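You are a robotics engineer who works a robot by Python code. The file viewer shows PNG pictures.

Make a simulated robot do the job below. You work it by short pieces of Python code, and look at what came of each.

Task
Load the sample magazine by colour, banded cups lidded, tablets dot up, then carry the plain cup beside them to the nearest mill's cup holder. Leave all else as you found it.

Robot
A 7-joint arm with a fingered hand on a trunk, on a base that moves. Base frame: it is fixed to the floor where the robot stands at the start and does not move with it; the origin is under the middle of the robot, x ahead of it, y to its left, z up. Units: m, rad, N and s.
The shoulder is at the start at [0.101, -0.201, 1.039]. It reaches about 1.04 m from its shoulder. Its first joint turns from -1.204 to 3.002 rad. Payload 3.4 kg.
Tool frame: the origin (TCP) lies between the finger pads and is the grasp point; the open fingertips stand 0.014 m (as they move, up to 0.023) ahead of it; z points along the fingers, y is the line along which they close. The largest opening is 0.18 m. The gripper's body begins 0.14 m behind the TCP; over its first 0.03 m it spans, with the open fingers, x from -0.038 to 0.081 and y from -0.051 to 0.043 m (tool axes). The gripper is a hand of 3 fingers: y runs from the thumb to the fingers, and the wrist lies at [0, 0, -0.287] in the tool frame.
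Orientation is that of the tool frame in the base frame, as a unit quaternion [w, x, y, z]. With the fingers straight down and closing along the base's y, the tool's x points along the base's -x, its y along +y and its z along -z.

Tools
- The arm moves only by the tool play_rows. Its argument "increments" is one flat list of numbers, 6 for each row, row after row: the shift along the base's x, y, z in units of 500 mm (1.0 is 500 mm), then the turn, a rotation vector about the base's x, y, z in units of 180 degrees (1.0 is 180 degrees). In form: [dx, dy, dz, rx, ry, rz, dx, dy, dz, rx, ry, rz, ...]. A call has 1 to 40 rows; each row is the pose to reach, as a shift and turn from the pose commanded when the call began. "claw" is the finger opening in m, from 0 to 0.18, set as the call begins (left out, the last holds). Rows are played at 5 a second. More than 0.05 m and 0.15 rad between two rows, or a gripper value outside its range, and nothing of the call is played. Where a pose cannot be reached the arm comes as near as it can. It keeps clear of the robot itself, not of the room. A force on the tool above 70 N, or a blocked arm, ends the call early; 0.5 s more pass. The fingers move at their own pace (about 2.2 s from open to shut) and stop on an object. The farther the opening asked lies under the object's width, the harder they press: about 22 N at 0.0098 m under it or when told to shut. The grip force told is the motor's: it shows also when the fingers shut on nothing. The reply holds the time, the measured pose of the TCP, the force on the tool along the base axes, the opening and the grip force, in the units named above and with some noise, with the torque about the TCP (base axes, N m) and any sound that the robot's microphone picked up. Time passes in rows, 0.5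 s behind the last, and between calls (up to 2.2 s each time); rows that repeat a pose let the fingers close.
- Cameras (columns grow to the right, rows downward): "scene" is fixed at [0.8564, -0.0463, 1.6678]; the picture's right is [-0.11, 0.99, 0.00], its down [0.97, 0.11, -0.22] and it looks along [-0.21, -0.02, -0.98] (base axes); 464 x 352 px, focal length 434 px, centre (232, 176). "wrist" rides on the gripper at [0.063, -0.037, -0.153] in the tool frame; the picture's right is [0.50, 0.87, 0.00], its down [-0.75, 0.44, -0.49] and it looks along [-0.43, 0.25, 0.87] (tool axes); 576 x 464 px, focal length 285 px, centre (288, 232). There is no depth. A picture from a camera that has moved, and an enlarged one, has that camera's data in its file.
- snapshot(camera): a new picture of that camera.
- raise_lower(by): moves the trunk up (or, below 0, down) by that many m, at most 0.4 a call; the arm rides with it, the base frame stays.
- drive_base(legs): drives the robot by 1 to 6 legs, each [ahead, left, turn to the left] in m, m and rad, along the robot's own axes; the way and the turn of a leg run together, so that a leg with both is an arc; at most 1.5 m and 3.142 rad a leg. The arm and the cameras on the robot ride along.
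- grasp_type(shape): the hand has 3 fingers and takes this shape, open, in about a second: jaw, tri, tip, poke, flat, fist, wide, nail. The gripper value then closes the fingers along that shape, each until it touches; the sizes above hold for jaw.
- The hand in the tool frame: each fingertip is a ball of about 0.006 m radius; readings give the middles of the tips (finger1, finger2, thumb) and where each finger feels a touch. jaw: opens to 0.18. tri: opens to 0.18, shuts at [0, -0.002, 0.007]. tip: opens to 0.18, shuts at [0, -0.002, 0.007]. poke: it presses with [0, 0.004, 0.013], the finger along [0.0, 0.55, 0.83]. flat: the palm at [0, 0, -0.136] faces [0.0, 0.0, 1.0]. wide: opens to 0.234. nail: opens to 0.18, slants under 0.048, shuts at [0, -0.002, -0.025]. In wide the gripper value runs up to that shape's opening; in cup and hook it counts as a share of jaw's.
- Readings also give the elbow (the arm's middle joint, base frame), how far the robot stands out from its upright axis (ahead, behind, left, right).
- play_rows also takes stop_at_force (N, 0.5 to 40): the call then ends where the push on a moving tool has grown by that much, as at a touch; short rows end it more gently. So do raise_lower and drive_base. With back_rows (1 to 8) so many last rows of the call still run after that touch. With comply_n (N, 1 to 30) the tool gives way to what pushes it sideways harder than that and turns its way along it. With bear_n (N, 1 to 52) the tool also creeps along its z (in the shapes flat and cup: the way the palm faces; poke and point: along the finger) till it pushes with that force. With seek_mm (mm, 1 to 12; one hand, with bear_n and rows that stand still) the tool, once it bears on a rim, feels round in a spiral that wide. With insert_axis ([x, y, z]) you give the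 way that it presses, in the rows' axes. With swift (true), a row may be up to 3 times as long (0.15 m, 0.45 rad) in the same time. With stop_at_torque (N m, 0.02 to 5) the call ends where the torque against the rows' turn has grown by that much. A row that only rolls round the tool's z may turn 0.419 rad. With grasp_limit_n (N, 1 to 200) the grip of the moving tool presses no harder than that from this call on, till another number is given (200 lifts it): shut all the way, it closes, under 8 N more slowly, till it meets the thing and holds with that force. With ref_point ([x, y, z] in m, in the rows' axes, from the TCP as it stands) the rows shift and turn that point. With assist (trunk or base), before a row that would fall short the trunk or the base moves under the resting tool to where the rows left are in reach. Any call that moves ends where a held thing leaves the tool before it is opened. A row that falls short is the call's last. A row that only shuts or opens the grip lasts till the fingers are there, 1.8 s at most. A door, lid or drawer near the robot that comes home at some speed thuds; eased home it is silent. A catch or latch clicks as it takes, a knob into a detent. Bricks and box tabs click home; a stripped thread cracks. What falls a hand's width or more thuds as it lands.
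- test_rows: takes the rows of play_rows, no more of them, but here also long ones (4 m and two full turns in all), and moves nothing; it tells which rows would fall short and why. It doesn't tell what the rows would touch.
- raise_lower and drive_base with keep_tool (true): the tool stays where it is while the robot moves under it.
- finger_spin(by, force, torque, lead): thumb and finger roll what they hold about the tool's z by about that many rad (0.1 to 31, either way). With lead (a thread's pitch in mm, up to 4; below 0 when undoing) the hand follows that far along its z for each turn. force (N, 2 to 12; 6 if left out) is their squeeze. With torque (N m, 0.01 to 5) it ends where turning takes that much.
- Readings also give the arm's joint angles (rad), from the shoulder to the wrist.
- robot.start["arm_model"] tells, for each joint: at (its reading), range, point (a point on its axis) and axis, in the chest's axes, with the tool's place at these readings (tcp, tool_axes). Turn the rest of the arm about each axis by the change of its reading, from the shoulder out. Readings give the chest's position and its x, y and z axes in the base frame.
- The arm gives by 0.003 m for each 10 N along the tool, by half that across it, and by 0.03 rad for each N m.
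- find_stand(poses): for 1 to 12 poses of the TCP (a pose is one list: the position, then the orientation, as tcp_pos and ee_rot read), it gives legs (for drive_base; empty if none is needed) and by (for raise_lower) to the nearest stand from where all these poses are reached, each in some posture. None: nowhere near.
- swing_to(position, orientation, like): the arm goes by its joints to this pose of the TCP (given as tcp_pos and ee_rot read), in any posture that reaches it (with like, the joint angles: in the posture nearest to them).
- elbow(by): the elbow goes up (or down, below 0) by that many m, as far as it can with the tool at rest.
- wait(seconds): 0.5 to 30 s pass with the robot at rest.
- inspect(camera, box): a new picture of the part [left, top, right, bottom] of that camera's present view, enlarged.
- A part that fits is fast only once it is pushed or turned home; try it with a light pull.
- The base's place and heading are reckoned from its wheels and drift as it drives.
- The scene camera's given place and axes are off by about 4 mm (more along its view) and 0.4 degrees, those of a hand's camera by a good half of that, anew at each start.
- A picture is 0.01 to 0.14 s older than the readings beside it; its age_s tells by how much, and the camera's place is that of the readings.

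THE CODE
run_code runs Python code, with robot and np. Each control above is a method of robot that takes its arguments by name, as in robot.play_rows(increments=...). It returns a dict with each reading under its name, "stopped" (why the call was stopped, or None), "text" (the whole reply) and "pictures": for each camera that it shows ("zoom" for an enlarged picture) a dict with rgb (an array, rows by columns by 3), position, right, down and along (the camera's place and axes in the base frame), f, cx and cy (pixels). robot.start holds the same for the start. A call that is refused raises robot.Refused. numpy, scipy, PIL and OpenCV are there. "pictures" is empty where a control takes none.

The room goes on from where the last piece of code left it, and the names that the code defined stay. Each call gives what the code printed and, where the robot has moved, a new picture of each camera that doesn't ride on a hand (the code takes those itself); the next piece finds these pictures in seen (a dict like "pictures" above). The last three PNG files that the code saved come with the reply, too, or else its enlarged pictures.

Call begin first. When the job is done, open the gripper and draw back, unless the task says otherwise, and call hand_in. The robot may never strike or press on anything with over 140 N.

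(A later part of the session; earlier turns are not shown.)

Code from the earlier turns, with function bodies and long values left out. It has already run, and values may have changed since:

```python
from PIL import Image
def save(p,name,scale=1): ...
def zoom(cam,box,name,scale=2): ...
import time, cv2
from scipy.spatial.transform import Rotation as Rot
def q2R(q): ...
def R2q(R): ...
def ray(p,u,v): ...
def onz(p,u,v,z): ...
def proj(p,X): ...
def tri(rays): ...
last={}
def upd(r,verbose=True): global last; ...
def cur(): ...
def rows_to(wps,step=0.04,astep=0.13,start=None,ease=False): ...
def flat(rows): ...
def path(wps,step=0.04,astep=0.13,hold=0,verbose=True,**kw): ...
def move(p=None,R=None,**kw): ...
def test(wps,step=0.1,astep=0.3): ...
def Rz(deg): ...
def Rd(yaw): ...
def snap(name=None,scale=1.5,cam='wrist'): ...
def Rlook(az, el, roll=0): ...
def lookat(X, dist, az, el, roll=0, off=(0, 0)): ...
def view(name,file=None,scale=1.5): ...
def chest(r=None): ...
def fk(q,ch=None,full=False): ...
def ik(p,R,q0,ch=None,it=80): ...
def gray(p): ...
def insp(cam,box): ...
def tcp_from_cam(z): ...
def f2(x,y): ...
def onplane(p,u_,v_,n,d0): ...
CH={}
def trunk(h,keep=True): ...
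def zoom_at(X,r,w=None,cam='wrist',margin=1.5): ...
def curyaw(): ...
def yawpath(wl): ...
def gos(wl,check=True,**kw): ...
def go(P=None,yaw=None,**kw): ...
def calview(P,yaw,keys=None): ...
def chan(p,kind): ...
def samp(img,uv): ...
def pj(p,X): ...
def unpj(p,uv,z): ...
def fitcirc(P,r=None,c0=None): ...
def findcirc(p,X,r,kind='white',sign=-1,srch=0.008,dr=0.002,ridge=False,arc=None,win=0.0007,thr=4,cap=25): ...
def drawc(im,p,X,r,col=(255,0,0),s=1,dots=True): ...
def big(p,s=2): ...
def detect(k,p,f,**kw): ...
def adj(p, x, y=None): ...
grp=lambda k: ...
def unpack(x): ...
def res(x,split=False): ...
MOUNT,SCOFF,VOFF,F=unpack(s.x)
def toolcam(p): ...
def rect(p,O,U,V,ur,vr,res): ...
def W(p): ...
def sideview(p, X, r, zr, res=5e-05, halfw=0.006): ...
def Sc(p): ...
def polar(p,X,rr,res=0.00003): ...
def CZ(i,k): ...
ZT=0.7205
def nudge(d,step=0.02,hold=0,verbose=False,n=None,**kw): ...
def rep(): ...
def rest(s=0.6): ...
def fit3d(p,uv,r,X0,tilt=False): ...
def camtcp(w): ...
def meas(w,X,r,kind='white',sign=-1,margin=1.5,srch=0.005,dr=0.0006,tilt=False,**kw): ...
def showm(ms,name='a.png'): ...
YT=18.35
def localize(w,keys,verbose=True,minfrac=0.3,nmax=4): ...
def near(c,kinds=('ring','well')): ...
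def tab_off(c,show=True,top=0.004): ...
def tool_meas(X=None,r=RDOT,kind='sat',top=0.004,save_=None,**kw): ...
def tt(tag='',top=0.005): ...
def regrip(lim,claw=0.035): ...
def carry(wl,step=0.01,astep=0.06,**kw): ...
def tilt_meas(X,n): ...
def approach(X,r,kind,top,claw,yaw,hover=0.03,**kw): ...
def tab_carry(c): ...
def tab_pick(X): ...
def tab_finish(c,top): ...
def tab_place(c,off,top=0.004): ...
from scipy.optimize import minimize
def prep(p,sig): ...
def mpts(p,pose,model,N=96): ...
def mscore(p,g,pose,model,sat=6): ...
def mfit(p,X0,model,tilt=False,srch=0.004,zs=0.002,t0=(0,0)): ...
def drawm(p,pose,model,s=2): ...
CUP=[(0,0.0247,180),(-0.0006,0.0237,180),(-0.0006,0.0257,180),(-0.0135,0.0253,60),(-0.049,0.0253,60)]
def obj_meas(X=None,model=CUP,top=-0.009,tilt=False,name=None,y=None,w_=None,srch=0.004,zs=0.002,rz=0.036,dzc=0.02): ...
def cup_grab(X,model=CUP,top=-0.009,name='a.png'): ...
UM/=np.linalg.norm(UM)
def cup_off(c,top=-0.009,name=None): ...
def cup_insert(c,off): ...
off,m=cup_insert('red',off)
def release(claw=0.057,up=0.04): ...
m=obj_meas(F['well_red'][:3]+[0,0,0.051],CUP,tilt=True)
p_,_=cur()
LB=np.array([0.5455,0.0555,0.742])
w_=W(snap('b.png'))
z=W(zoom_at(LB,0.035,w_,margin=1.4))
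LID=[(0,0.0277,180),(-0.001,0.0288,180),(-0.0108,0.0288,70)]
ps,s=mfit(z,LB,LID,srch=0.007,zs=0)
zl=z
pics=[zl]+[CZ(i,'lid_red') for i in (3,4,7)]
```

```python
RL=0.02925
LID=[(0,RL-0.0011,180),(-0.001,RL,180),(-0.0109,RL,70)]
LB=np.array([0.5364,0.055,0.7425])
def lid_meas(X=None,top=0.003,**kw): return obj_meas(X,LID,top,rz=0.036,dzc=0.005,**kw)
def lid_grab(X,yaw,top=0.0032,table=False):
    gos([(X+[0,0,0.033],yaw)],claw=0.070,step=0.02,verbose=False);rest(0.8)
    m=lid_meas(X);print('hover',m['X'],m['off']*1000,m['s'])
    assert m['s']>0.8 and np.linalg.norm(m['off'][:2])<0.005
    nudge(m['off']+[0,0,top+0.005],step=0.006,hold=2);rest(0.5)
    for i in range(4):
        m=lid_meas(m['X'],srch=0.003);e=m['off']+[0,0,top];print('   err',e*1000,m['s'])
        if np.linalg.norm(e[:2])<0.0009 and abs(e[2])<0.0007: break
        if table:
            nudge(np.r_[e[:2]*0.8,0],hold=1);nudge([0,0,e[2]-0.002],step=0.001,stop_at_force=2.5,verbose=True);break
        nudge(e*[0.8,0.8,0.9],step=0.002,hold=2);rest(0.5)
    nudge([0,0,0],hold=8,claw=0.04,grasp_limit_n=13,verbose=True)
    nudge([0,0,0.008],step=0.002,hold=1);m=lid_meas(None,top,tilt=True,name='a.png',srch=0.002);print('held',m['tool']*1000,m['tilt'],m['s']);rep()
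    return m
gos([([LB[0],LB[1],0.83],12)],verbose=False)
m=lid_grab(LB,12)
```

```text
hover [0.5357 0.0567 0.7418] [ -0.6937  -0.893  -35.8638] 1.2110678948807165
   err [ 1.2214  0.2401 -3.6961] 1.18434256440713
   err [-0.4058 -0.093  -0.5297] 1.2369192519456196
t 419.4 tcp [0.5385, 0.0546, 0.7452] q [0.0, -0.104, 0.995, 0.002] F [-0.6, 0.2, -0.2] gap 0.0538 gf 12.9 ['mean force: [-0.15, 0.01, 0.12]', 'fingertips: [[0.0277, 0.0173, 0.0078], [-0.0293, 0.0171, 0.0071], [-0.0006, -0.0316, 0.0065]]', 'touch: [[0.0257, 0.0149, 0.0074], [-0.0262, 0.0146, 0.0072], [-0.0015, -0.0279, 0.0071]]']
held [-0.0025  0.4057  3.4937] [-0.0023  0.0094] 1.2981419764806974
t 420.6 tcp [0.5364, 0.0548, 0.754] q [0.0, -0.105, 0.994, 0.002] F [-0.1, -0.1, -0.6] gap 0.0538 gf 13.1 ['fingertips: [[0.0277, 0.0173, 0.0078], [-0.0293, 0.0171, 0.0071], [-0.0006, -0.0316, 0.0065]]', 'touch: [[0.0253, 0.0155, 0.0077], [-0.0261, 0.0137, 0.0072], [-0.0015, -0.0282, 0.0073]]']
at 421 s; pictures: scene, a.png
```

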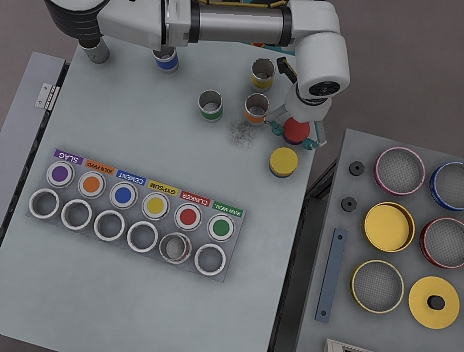

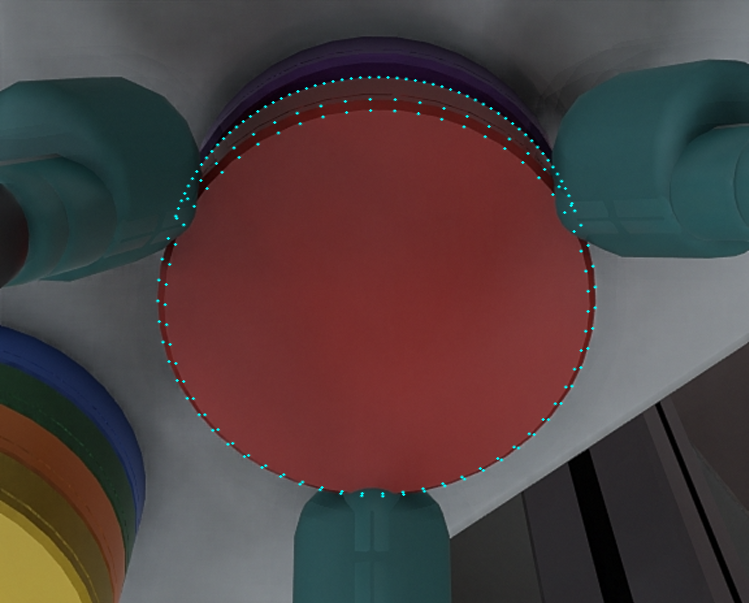

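```python
CUPPOS={}
def cup_locate(c,name=None):
    w_=W(snap());y,obs=localize(w_,near(c,('well','ring')),verbose=False,minfrac=0.45,nmax=4)
    m=obj_meas(F['well_'+c][:3]+[0,0,0.051]-y[:3],CUP,tilt=False,y=y,w_=w_,srch=0.002,name=name)
    print('cup',c,m['X'],'rel well',(m['X']-F['well_'+c][:3])*1000,m['s'],[o[0] for o in obs]);CUPPOS[c]=m['X'];return m
def lid_off(c,top=0.0034,name=None):
    w_=W(snap());y,obs=localize(w_,near(c,('well','ring')),verbose=False,minfrac=0.45,nmax=4)
    m=lid_meas(None,top,tilt=True,y=y,w_=w_,srch=0.002)
    off=CUPPOS[c]-m['X']
    print('lid top',m['X'],'tool',m['tool']*1000,'tilt',m['tilt'],'s %.2f'%m['s'],'cup-lid mm',off*1000,[o[0] for o in obs])
    if name:
        im=drawm(m['z'],np.r_[m['X'],m['tilt']],LID,1.5);u_,_=mpts(m['z'],np.r_[CUPPOS[c],0,0],CUP[2:],40)
        for a,b in u_*1.5: cv2.circle(im,(int(a),int(b)),1,(0,255,0),-1)
        Image.fromarray(im).save(name)
    return off,m
p_,_=cur();X=F['well_red'][:3].copy();X[2]=0.832
carry([([p_[0],p_[1],0.80],12),([0.60,0.03,0.815],12),([0.70,-0.06,0.832],YT),(X+[-0.02,0.065,0],YT)],step=0.014);rest(0.6)
snap('b.png');m=cup_locate('red','c.png')
carry([(X,YT)]);rest(0.6)
off,m=lid_off('red',name='a.png')
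```

```text
cup red [ 0.8224 -0.1687  0.8037] rel well [ 0.4856 -0.1293 50.9009] 1.3435905881440262 ['ring_red', 'well_red', 'ring_green']
lid top [ 0.8243 -0.1682  0.8279] tool [-0.6239 -2.8396  3.3289] tilt [-0.0124 -0.0103] s 1.26 cup-lid mm [ -1.8352  -0.5199 -24.1954] ['ring_red', 'well_red', 'ring_green', 'well_green']
at 429 s; pictures: scene, b.png, c.png, a.png
```

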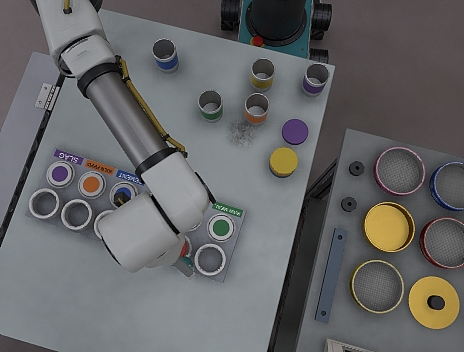

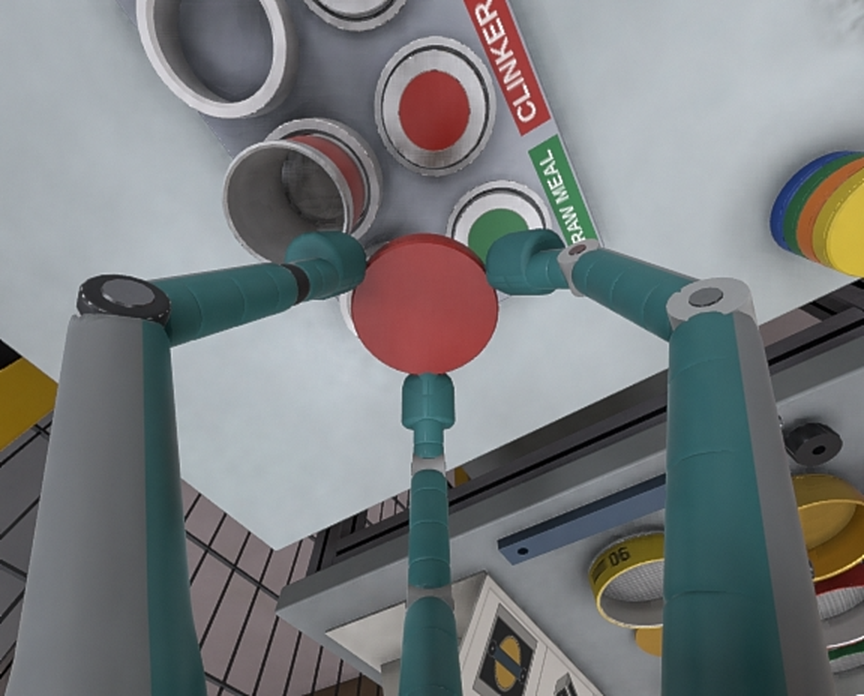

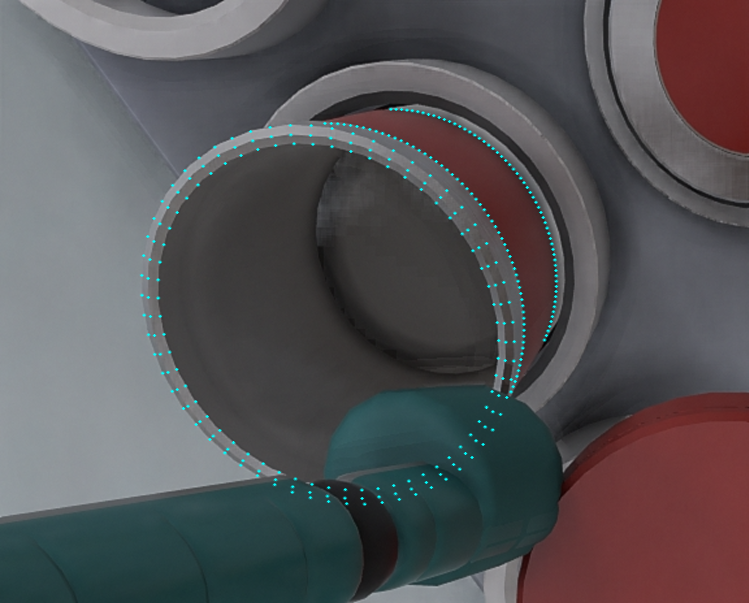

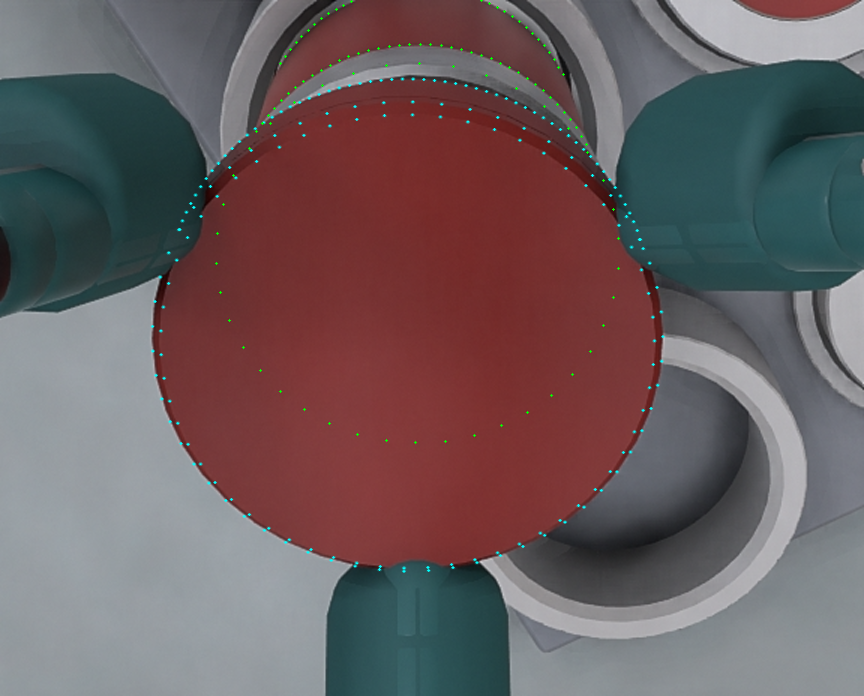

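```python
def lid_on(c,off):
    nudge(off+[0,0,0.011+0.003],step=0.003,hold=2);rest(0.5)
    for i in range(3):
        off,m=lid_off(c)
        if np.linalg.norm(off[:2])<0.0006: break
        nudge(np.r_[off[:2]*0.8,0],hold=2);rest(0.5)
    nudge([0,0,off[2]-0.001],step=0.001,stop_at_force=4,verbose=True);rest(0.5);rep()
    return lid_off(c,name='a.png')
off,m=lid_on('red',off)
```

```text
lid top [ 0.8234 -0.1691  0.8176] tool [-0.6473 -2.8453  3.3377] tilt [-0.0165 -0.0065] s 1.10 cup-lid mm [ -0.9774   0.402  -13.9712] ['ring_red', 'ring_green', 'well_green', 'well_yellow']
lid top [ 0.8231 -0.1694  0.8191] tool [-1.0328 -3.0719  2.4398] tilt [ 0.0591 -0.0079] s 0.84 cup-lid mm [ -0.6839   0.6838 -15.4053] ['ring_red', 'ring_green', 'well_green', 'well_yellow']
lid top [ 0.8217 -0.1684  0.8189] tool [-0.5394 -2.8133  3.1076] tilt [-0.0108 -0.0008] s 1.04 cup-lid mm [  0.7373  -0.33   -15.261 ] ['ring_red', 'ring_green', 'well_green', 'well_yellow']
t 438.9 tcp [0.8204, -0.1685, 0.8092] q [0.0, -0.159, 0.987, 0.003] F [-0.9, -0.3, 1.8] gap 0.0563 gf 12.4 ['fingertips: [[0.0279, 0.0141, 0.0067], [-0.028, 0.015, 0.0062], [0.0006, -0.0356, 0.0055]]', 'touch: [[0.0234, 0.0109, 0.0066], [-0.0258, 0.0123, 0.0055], [-0.0003, -0.0314, 0.007]]', 'heard: snap', "stopped in row 17: the force on the tool changed by as much as was asked; the commanded pose now lies on the row's line, as far along as the tool got"]
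t 439.4 tcp [0.8204, -0.1685, 0.8092] q [0.0, -0.159, 0.987, 0.003] F [-0.6, 0.3, 1.9] gap 0.0563 gf 13.1 ['mean force: [-0.82, -0.16, 1.97]', 'fingertips: [[0.0279, 0.0141, 0.0067], [-0.028, 0.015, 0.0062], [0.0006, -0.0356, 0.0055]]', 'touch: [[0.0238, 0.012, 0.007], [-0.0263, 0.0132, 0.0057], [-0.0003, -0.0308, 0.0058]]']
lid top [ 0.8227 -0.1686  0.806 ] tool [-0.465  -2.5312  2.7374] tilt [-0.0036 -0.0034] s 0.96 cup-lid mm [-0.2891 -0.073  -2.2844] ['ring_red', 'well_green', 'well_yellow']
at 439 s; pictures: scene, a.png
```

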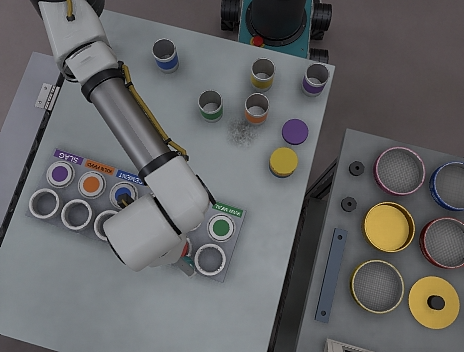

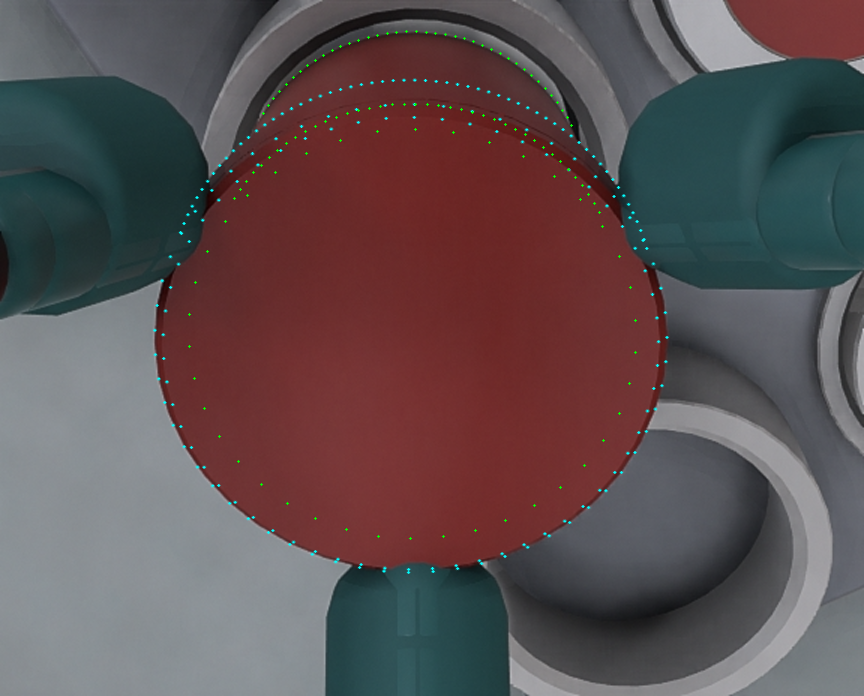

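```python
def pulltest():
    nudge([0,0,0.005],step=0.0015,hold=2);rest(1.0);print('pull',[l for l in last['text'].split('\n') if l.startswith(('mean','heard'))])
    nudge([0,0,-0.008],step=0.001,stop_at_force=4,verbose=True)
pulltest()
def lid_check(c,name='a.png'):
    w_=W(snap());y,obs=localize(w_,near(c,('well','ring')),verbose=False,minfrac=0.45,nmax=4)
    m=lid_meas(F['well_'+c][:3]+[0,0,0.0535]-y[:3],tilt=True,y=y,w_=w_,srch=0.002)
    print('lid',c,'rel well mm',(m['X']-F['well_'+c][:3])*1000,'tilt',m['tilt'],m['s']);save(m['z'],name,1.3)
release(0.064,0.035);rest(0.5);lid_check('red')
```

```text
pull ['mean force: [-0.54, 0.05, -2.21]']
t 443.8 tcp [0.8218, -0.1676, 0.8092] q [0.001, -0.159, 0.987, 0.002] F [-0.2, -0.3, 1.5] gap 0.0563 gf 13.1 ['fingertips: [[0.0281, 0.0143, 0.0058], [-0.0288, 0.014, 0.0062], [0.0008, -0.0345, 0.0058]]', 'touch: [[0.0253, 0.0116, 0.006], [-0.026, 0.012, 0.0059], [-0.0004, -0.0308, 0.0057]]', "stopped in row 8: the force on the tool changed by as much as was asked; the commanded pose now lies on the row's line, as far along as the tool got"]
lid red rel well mm [ 0.8087  0.0426 53.2084] tilt [-0.0027 -0.0034] 1.2831244354988611
at 447 s; pictures: scene, a.png
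```

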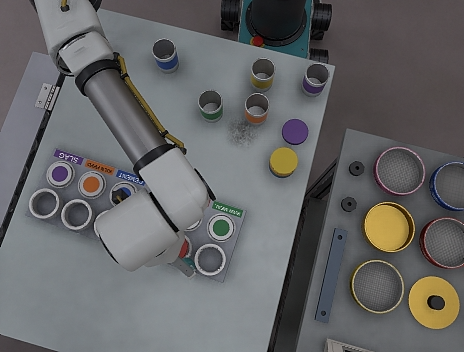

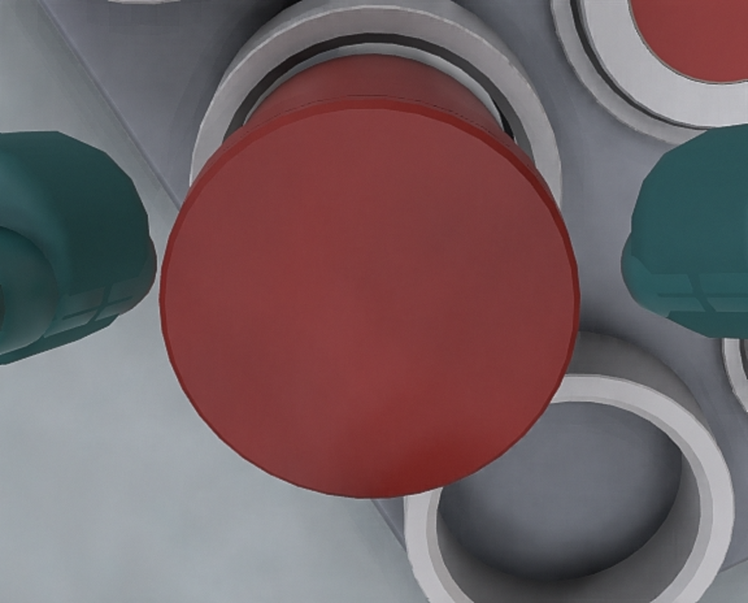

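```python
def to_cup(c,yaw,via=[]):
    X=F['cup_'+c][:3];p_,_=cur()
    gos([([p_[0],p_[1],0.85],None)]+via+[([X[0],X[1],0.85],yaw),(X+[0,0,0.033],yaw)],claw=0.066,step=0.035,verbose=False);rest(1)
    return cup_grab(X)
m=to_cup('green',YT)
```

```text
hover [ 0.5103 -0.1353  0.7922] [ -0.243   -0.7431 -32.9228] 1.5481292924977916
   err [1.2436 1.2266 0.0287] 1.542042374111854
   err [-0.215   0.4595  0.387 ] 1.5206001918144834
t 457.6 tcp [0.5106, -0.1358, 0.7826] q [-0.004, -0.158, 0.987, 0.002] F [-0.3, 0.3, -0.5] gap 0.047 gf 14.6 ['mean force: [0.0, 0.1, 0.14]', 'fingertips: [[0.0255, 0.0149, 0.007], [-0.0252, 0.0144, 0.0071], [0.0002, -0.0264, 0.0063]]', 'touch: [[0.0229, 0.0128, 0.0073], [-0.0228, 0.0131, 0.0077], [0.0004, -0.0233, 0.0064]]']
held [  0.3544   1.1532 -10.0473] [-0.0059  0.0121] 1.569754084034514
t 458.7 tcp [0.5113, -0.1354, 0.7916] q [-0.004, -0.158, 0.987, 0.001] F [0.2, -0.6, -2.3] gap 0.047 gf 13.6 ['fingertips: [[0.0255, 0.0149, 0.007], [-0.0252, 0.0144, 0.0071], [0.0002, -0.0264, 0.0063]]', 'touch: [[0.0235, 0.0133, 0.0073], [-0.0225, 0.0132, 0.0067], [0.0001, -0.024, 0.0056]]']
at 459 s; pictures: scene, a.png
```

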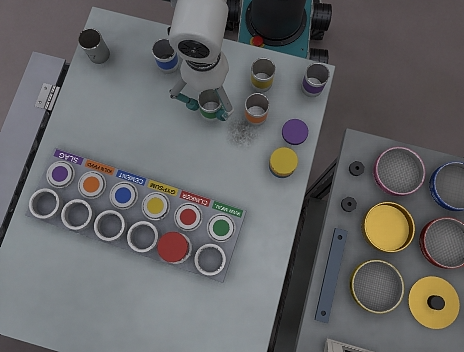

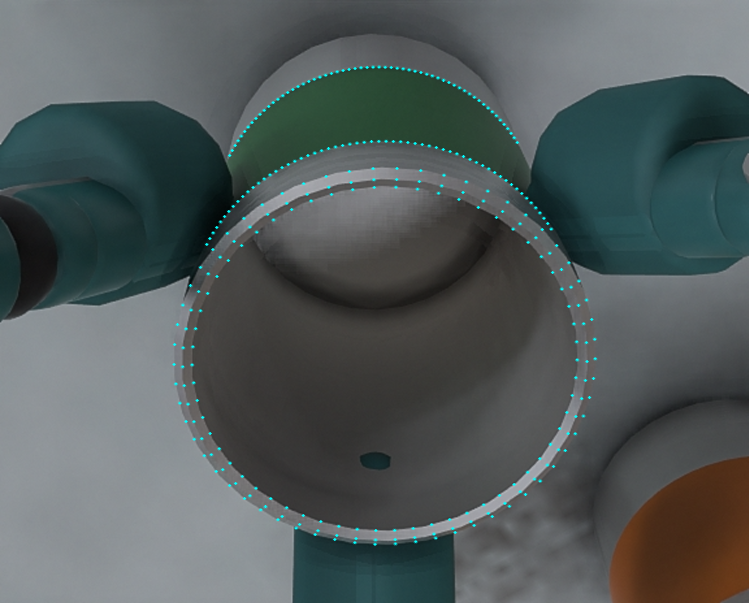

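```python
def cup_to_well(c,yaw,via=[],top=-0.009,h=None):
    X=F['well_'+c][:3].copy();X[2]=0.829;p_,_=cur()
    if h is not None and not via:
        nudge([0,0,0.01],step=0.005);trunk(h)
    carry([([p_[0],p_[1],0.829],None)]+via,step=0.012)
    if h is not None and via: trunk(h)
    carry([(X-UM*0.11,yaw),(X,yaw)],step=0.012);rest(0.6);print(last['joint angles'],last['trunk travel left (down, up)'])
    off,m=cup_off(c)
    assert np.linalg.norm(off[:2])<0.006 and m['s']>1.1
    off,m=cup_insert(c,off)
    if off[2]<0.020: raise Exception('not at the bottom')
    CUPPOS[c]=m['X']
    release();rest(0.5);cup_locate(c,'b.png')
cup_to_well('green',48.35,h=0.2)
```

```text
t 462.8 tcp [0.5328, -0.1283, 0.8289] q [-0.001, -0.189, 0.982, 0.0] F [0.4, 0.1, 1.2] gap 0.0328 gf 0.0 ['fingertips: [[0.02, 0.0108, 0.0083], [-0.0195, 0.0107, 0.0076], [0.0001, -0.0239, 0.0088]]', 'stopped in row 4: the held thing left the tool; the commanded pose is now the measured one']
Traceback (most recent call last):
  File "code71", line 15, in <module>
    cup_to_well('green',48.35,h=0.2)
    ~~~~~~~~~~~^^^^^^^^^^^^^^^^^^^^^
  File "code71", line 8, in cup_to_well
    carry([(X-UM*0.11,yaw),(X,yaw)],step=0.012);rest(0.6);print(last['joint angles'],last['trunk travel left (down, up)'])
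    ~~~~~^^^^^^^^^^^^^^^^^^^^^^^^^^^^^^^^^^^^^^
  File "code43", line 13, in carry
    if r['stopped']: rep();raise Exception(r['stopped'])
                           ^^^^^^^^^^^^^^^^^^^^^^^^^^^^^
Exception: stopped in row 4: the held thing left the tool; the commanded pose is now the measured one
at 463 s; pictures: scene
```

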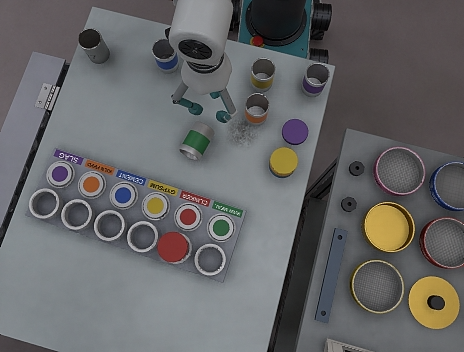

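```python
print(last['text'])
s1=insp('scene',[150,95,270,186]);rest(2);s2=insp('scene',[150,95,270,186])
Image.fromarray(np.hstack([s1['rgb'],s2['rgb']])).resize((1392,528),Image.LANCZOS).save('a.png')
nudge([0,0,0.03],claw=0.12,hold=4);w_=W(snap('b.png'))
```

```text
t: 462.8
tcp_pos: [0.5328, -0.1283, 0.8289]
ee_rot: [-0.001, -0.189, 0.982, 0.0]
force: [0.4, 0.1, 1.2]
ft_torque: [-0.02, 0.01, -0.01]
finger_gap: 0.0328
gripper_force: 0.0
shape: jaw
fingertips: [[0.02, 0.0108, 0.0083], [-0.0195, 0.0107, 0.0076], [0.0001, -0.0239, 0.0088]]
joint angles: [1.908, 0.852, -1.634, 2.34, 1.669, -1.543, -0.464]
elbow: [0.4011, -0.4697, 1.127]
joints allow a turn about the tool's z of: [3.491, -2.443]
trunk travel left (down, up): [-0.199, 0.343]
robot x, y, heading: [0.0529, -0.0025, -0.005]
stands out: [0.535, 0.274, 0.239, 0.544]
chest position: [0.1109, -0.0044, 1.0928]
chest axes: [[0.9806, 0.0016, -0.1958], [-0.0008, 1.0, 0.0042], [0.1958, -0.0039, 0.9806]]
stopped in row 4: the held thing left the tool; the commanded pose is now the measured one
at 466 s; pictures: scene, a.png, b.png
```

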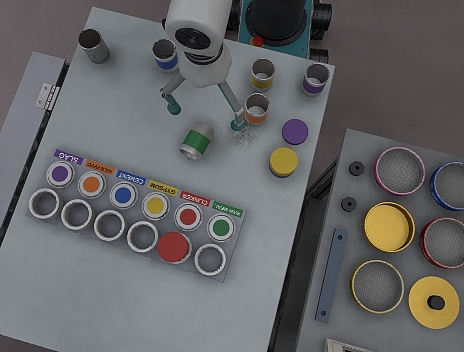

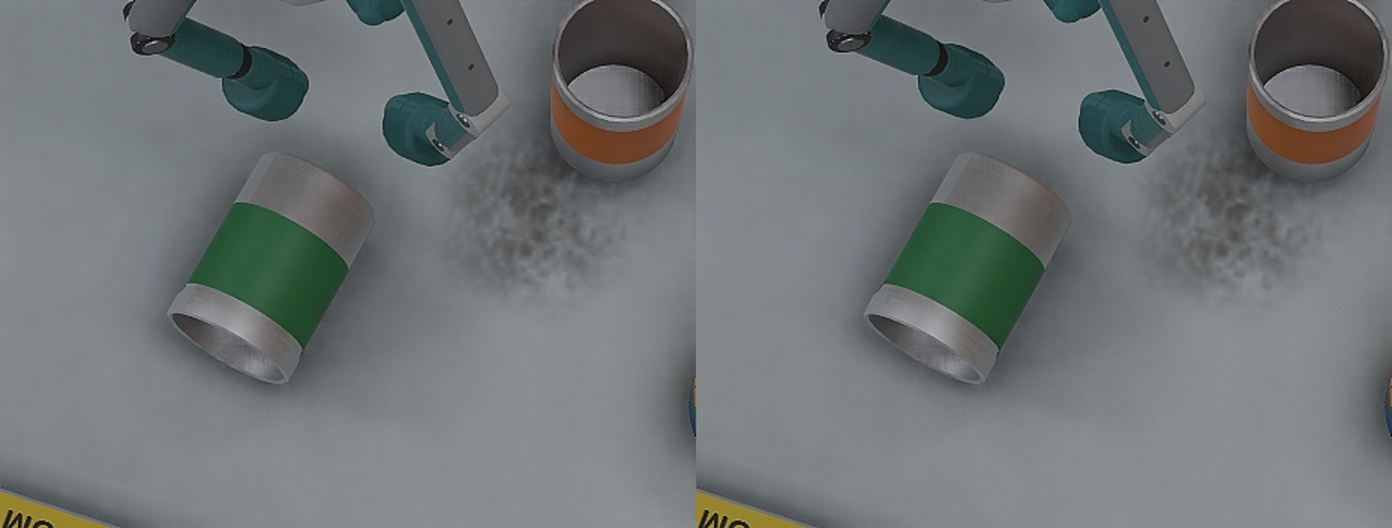

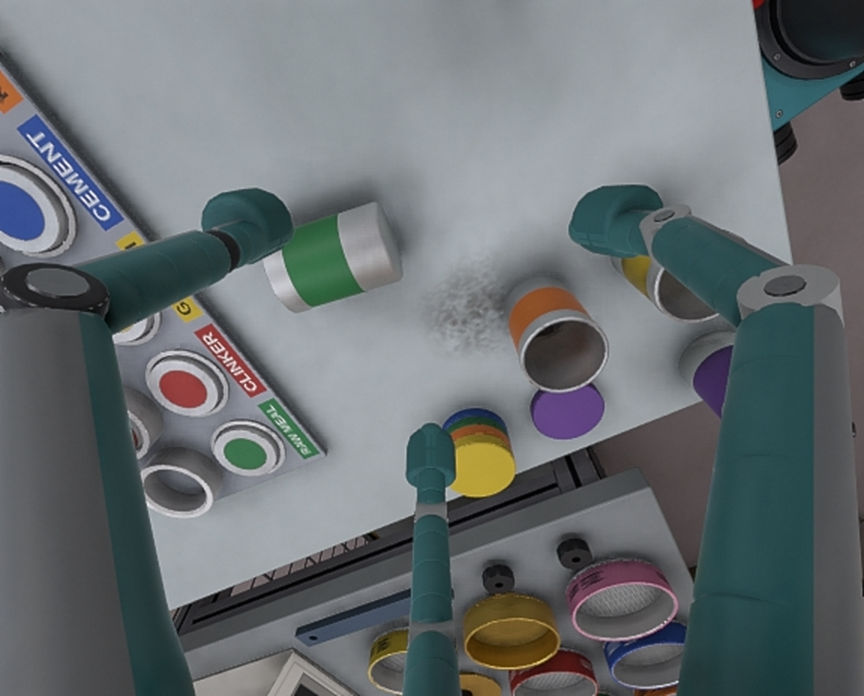

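```python
ss=Sc(s2);zc=ZT+0.0256
M=onz(ss,152,231.3,zc);Bb=onz(ss,194.3,157,zc);print(M,Bb,np.linalg.norm(M-Bb))
a=(M-Bb)/np.linalg.norm(M-Bb)
def rotpic(z,A):
    zz=dict(z);zz.update(position=A@z['position'],right=A@z['right'],down=A@z['down'],along=A@z['along']);return zz
def lying_fit(z,M,a,model,name=None,srch=0.002):
    A=Rot.align_vectors([[0,0,1.]],[a])[0].as_matrix();zz=rotpic(z,A)
    g=prep(zz,2.5);best=(-1,)
    for dx in np.arange(-srch,srch+1e-9,0.001):
      for dy in np.arange(-srch,srch+1e-9,0.001):
        for da in np.radians(np.arange(-4,4.1,2)):
            n=A@Rot.from_rotvec([0,0,da]).apply(a);ps=np.r_[A@(M+[dx,dy,0]),n[:2]/n[2]];s=mscore(zz,g,ps,model)
            if s>best[0]: best=(s,dx,dy,da)
    def P(x):
        n=A@Rot.from_rotvec([0,0,x[2]*0.02]).apply(a);return np.r_[A@(M+[x[0]*0.001,x[1]*0.001,0]),n[:2]/n[2]]
    x=np.array([best[1]*1000,best[2]*1000,best[3]/0.02]);g=prep(zz,1.2)
    r=minimize(lambda x:-mscore(zz,g,P(x),model),x,method='Nelder-Mead',options=dict(initial_simplex=np.vstack([x,x+np.eye(3)*0.5])))
    if name: Image.fromarray(drawm(zz,P(r.x),model,1.6)).save(name)
    return M+[r.x[0]*0.001,r.x[1]*0.001,0],Rot.from_rotvec([0,0,r.x[2]*0.02]).apply(a),-r.fun
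LY=[(-0.0006,0.0258,75),(-0.0123,0.0253,75),(-0.0482,0.0252,75)]
M,a,s=lying_fit(ss,M,a,LY,'a.png');print(M,a,np.degrees(np.arctan2(a[1],a[0])),s)
zw=W(zoom_at(M-a*0.036,0.045,w_,margin=1.2));M2,a2,s=lying_fit(zw,M,a,LY,'b.png',srch=0.003);print(M2,a2,s)
def Rtilt(a,deg):
    # tool leaning by deg (negative: hand on the mouth side); the thumb on the upper/bottom side
    t=np.radians(deg);zt=-np.array([0,0,1.])*np.cos(t)+a*np.sin(t)
    yt=a*np.cos(t)+np.array([0,0,1.])*np.sin(t)
    return Rot.from_matrix(np.stack([np.cross(yt,zt),yt,zt],1))
for h,ch in CH.items():
    for deg in (-45,-40,45):
        R=Rtilt(a,deg);P=M-a*0.014-R.apply([0,0.018,0.007])
        q,e,mg,el=ik(P,R,[1.7,0.5,-1.6,1.5,1.5,-1.6,1.5],ch);print(h,deg,q,round(e,3),round(mg,2),el)
```

```text
[ 0.6212 -0.1697  0.7461] [ 0.5754 -0.1519  0.7461] 0.04915061564749158
[ 0.6219 -0.1695  0.7461] [ 0.9366 -0.3505  0.    ] -20.516983538831074 1.7920950237254667
[ 0.6197 -0.1693  0.7461] [ 0.9349 -0.3549  0.    ] 1.574545200838359
0.402 -45 [ 1.1236  0.1679 -1.228   0.4624  1.5726 -1.8973  0.6488] 0.035 0.11 [ 0.4296 -0.1861  1.1492]
0.402 -40 [ 1.1238  0.1801 -1.2714  0.5068  1.5848 -1.824   0.6694] 0.013 0.18 [ 0.4285 -0.1897  1.146 ]
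0.402 45 [ 0.4939  0.6124 -1.4011  1.8244 -0.204  -1.4397  1.7617] 0.0 0.57 [ 0.2316 -0.4004  1.0015]
0.342 -45 [ 1.2095  0.1624 -1.2164  0.4519  1.6057 -1.9685  0.67  ] 0.006 0.04 [ 0.4444 -0.2024  1.1056]
0.342 -40 [ 1.3058  0.3172 -1.6078  0.7639  1.9624 -1.7632  0.8001] 0.0 0.24 [ 0.4387 -0.2947  1.1212]
0.342 45 [ 0.602   0.6669 -1.4342  2.0034 -0.1282 -1.5742  1.7492] 0.0 0.43 [ 0.2564 -0.4178  0.9644]
0.282 -45 [ 1.445   0.3711 -1.6612  0.8478  2.1131 -1.8475  0.8569] 0.0 0.16 [ 0.456  -0.3138  1.0933]
0.282 -40 [ 1.4701  0.459  -1.6707  1.0511  2.0779 -1.7441  0.9468] 0.0 0.26 [ 0.447  -0.3459  1.104 ]
0.282 45 [ 0.7522  0.7145 -1.4776  2.1792 -0.0438 -1.713   1.7602] 0.0 0.29 [ 0.2895 -0.4316  0.9306]
0.222 -45 [ 1.6332  0.511  -1.7008  1.1295  2.2205 -1.8216  1.0029] 0.0 0.19 [ 0.4658 -0.3636  1.0751]
0.222 -40 [ 1.6539  0.5698 -1.6969  1.2739  2.1647 -1.7421  1.0668] 0.0 0.26 [ 0.4565 -0.3839  1.0831]
0.222 45 [ 0.9683  0.7528 -1.5515  2.3597  0.0668 -1.8606  1.8159] 0.0 0.15 [ 0.3363 -0.4424  0.9044]
0.162 -45 [ 1.8315  0.6169 -1.7053  1.3398  2.3042 -1.8189  1.1258] 0.0 0.19 [ 0.476  -0.4001  1.0512]
0.162 -40 [ 1.8524  0.6612 -1.6987  1.4558  2.2446 -1.7538  1.1766] 0.0 0.25 [ 0.4669 -0.4146  1.058 ]
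0.162 45 [ 1.2928  0.7733 -1.6811  2.5133  0.2464 -1.9948  1.9555] 0.013 0.0 [ 0.399  -0.449   0.8991]
at 466 s; pictures: a.png, b.png
```

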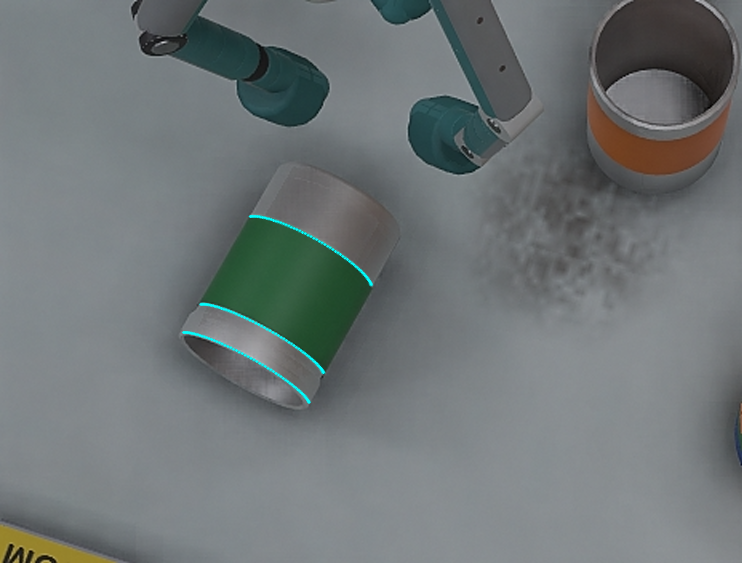

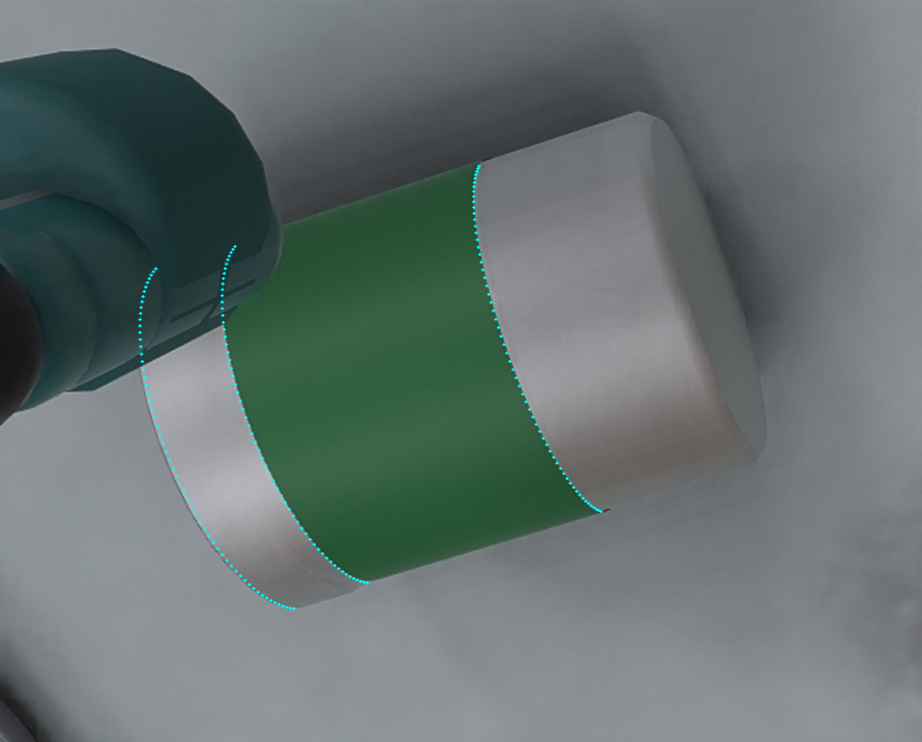

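```python
M=(M+M2)/2;a=(a+a2)/np.linalg.norm(a+a2);ez=np.array([0,0,1.])
nudge([0,0,0],claw=0.085,grasp_limit_n=200,hold=1)
go([0.58,-0.16,0.87],-110.6,verbose=False)
trunk(0.27)
PIN=np.array([0,0.0175,0.007])
R0=Rtilt(a,-45);P0=M-a*0.016
T0_=P0-R0.apply(PIN)
wps=[(T0_+[0,0,0.07],R0),(T0_+ez*0.03+a*0.01,R0)]
print(test(wps))
path(wps,step=0.02,astep=0.1);rest(1);print(last['joint angles'])
w_=W(snap('b.png'));zw=W(zoom_at(M-a*0.03,0.045,w_,margin=1.3))
M3,a3,s=lying_fit(zw,M,a,[(0,0.0247,180),(-0.0006,0.0236,180)]+LY,'a.png',srch=0.003);print(M3,a3,s,camtcp(w_)[0])
```

```text
every row is in reach
fingertips at the last pose, as now bent (base frame): [[0.634, -0.13, 0.773], [0.604, -0.208, 0.773], [0.571, -0.151, 0.825]]
t 475.9 tcp [0.6075, -0.1665, 0.7946] q [-0.315, 0.759, 0.526, -0.217] F [0.3, 0.6, -1.4] gap 0.0847 gf 0.1 stopped None
    ["joints allow a turn about the tool's z of: [2.269, -4.014]"]
[1.55, 0.438, -1.695, 0.979, 2.187, -1.854, 0.932]
[ 0.6208 -0.1684  0.7461] [ 0.9324 -0.3613  0.    ] 1.3841121647021744 [ 0.6076 -0.1635  0.7948]
at 477 s; pictures: scene, b.png, a.png
```

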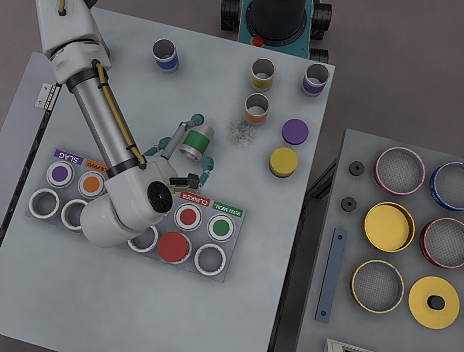

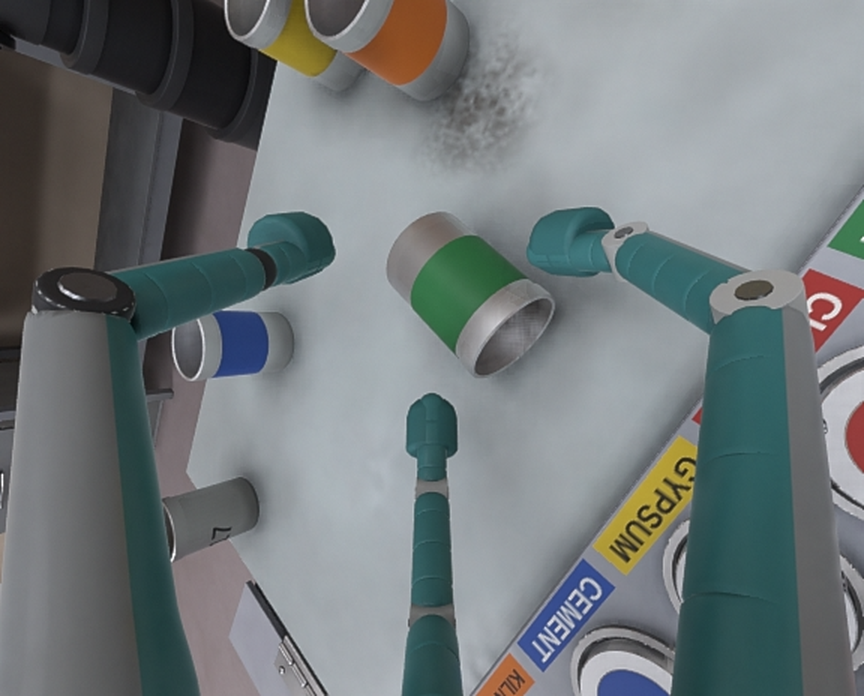

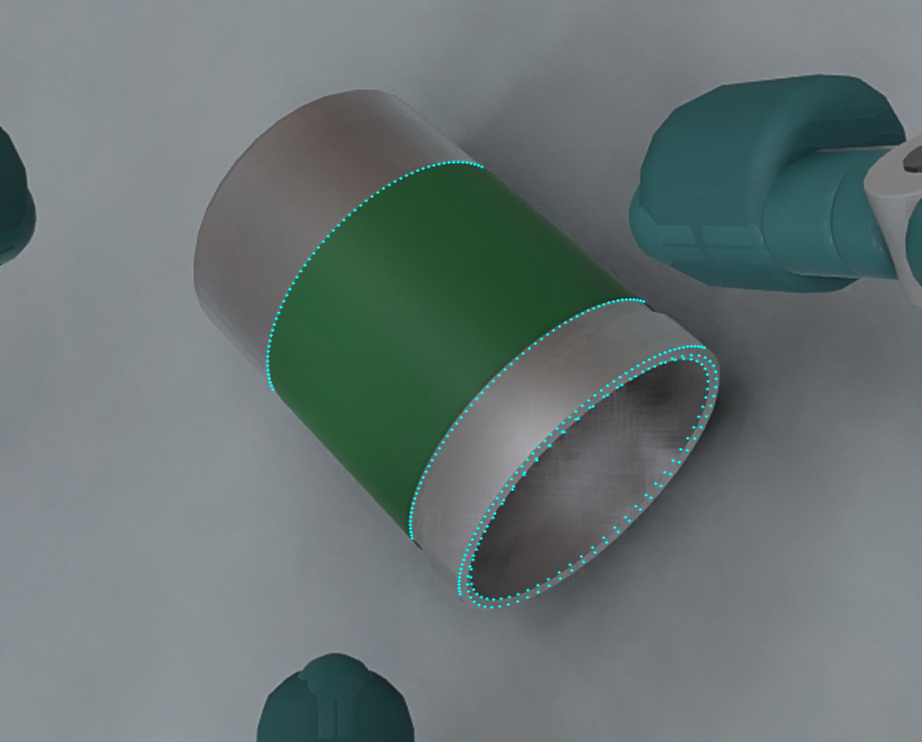

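```python
T,Rm=camtcp(w_);tgt=M3-a*0.016-R0.apply(PIN)-[0,0,0.0005]
nudge(tgt-T,step=0.004,hold=2,stop_at_force=3,verbose=True)
nudge([0,0,0],claw=0.07,hold=3);rest(0.5)
def lying_rel(name='a.png'):
    w_=W(snap('b.png'));zw=W(zoom_at(M-a*0.03,0.045,w_,margin=1.3))
    M3,a3,s=lying_fit(zw,M,a,[(0,0.0247,180),(-0.0006,0.0236,180)]+LY,name,srch=0.003);T,Rm=camtcp(w_)
    b=np.cross(ez,a3)
    for nm,t in zip(('f1','f2','th'),last['fingertips']):
        d=T+Rm@np.array(t)-M3;print(nm,'along,side,up mm',np.array([d@a3,d@b,d[2]])*1000)
    d=T+Rm@PIN-M3;print('pinch',np.array([d@a3,d@b,d[2]])*1000,s)
    return np.array([d@a3,d@b,d[2]]),b
d,b=lying_rel()
```

```text
t 479.3 tcp [0.5988, -0.1618, 0.7616] q [-0.313, 0.76, 0.526, -0.218] F [-0.4, -0.5, 0.6] gap 0.0847 gf 0.1 ['mean force: [-0.44, -0.44, 0.04]', 'fingertips: [[0.0418, 0.0247, 0.0068], [-0.0418, 0.0247, 0.008], [0.0005, -0.0488, 0.0072]]']
f1 along,side,up mm [-14.9325  35.3798  -3.6465]
f2 along,side,up mm [-15.2827 -34.9242  -4.6657]
th along,side,up mm [-59.6321  -0.5633  39.1346]
pinch [-16.6323  -0.3301  -2.0046] 1.3752848502786779
at 481 s; pictures: scene, b.png, a.png
```

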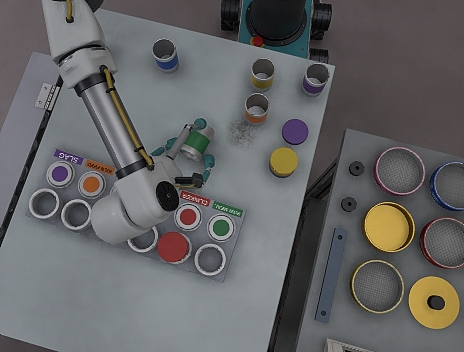

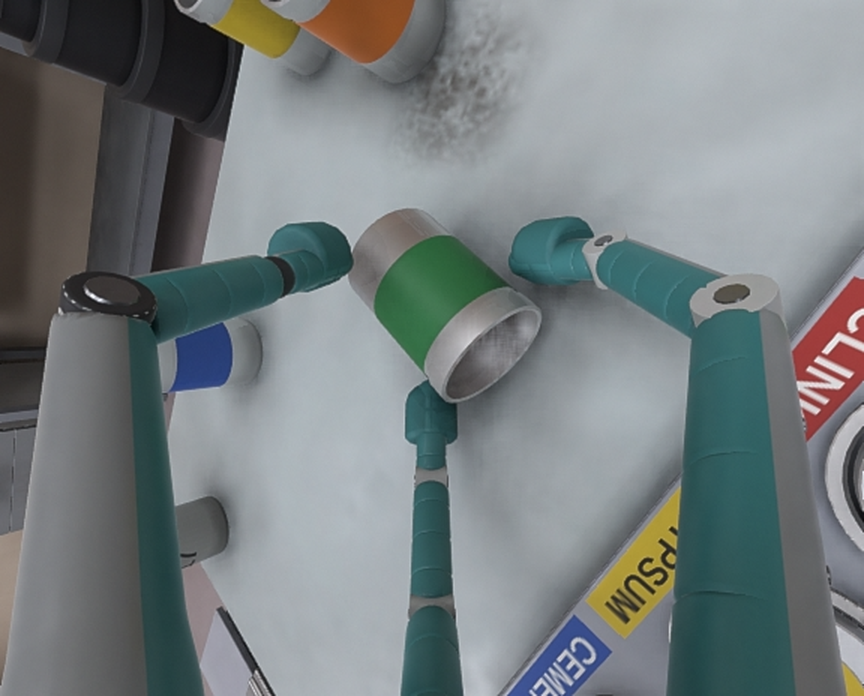

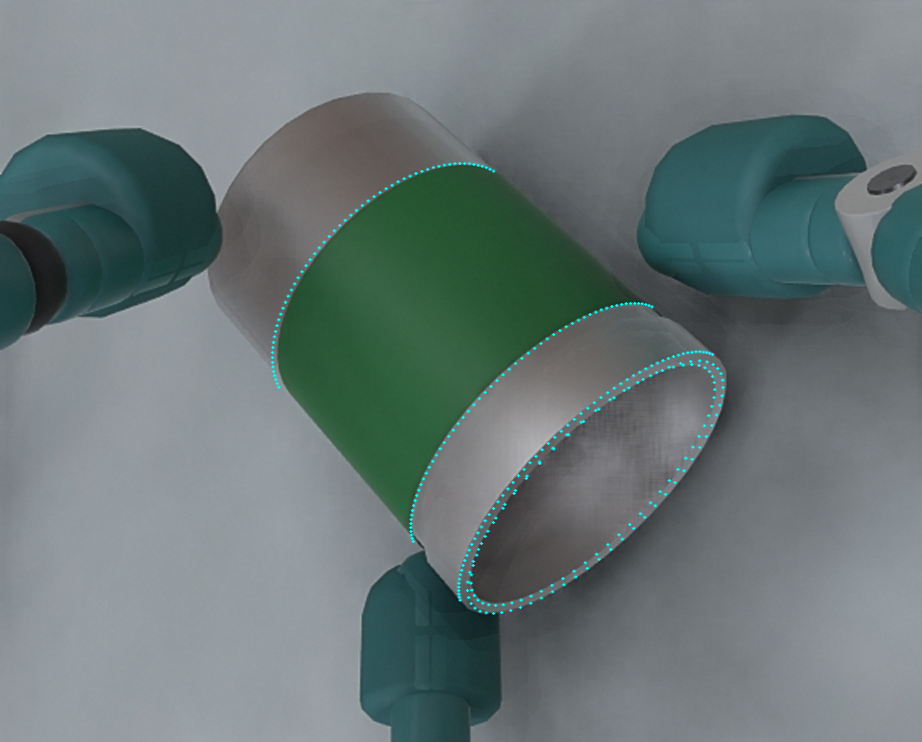

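```python
nudge([0,0,0.0013],hold=2)
nudge([0,0,0],claw=0.052,hold=6,verbose=True)
d,b=lying_rel()
```

```text
t 484.4 tcp [0.5999, -0.1622, 0.7645] q [-0.313, 0.76, 0.526, -0.218] F [-1.4, -0.4, 0.5] gap 0.0539 gf 0.1 ['mean force: [-0.31, 0.06, -0.07]', 'fingertips: [[0.0308, 0.0169, 0.0085], [-0.0305, 0.017, 0.0066], [0.0002, -0.033, 0.007]]', 'touch: [[0.0256, 0.0179, 0.007], [-0.0253, 0.0178, 0.0082], -]']
f1 along,side,up mm [-16.1439  30.732   -0.    ]
f2 along,side,up mm [-15.6574 -30.5797   1.3969]
th along,side,up mm [-50.9445   0.7234  36.2908]
pinch [-15.1252  -0.0856   0.7013] 1.4361021317400822
at 484 s; pictures: scene, b.png, a.png
```

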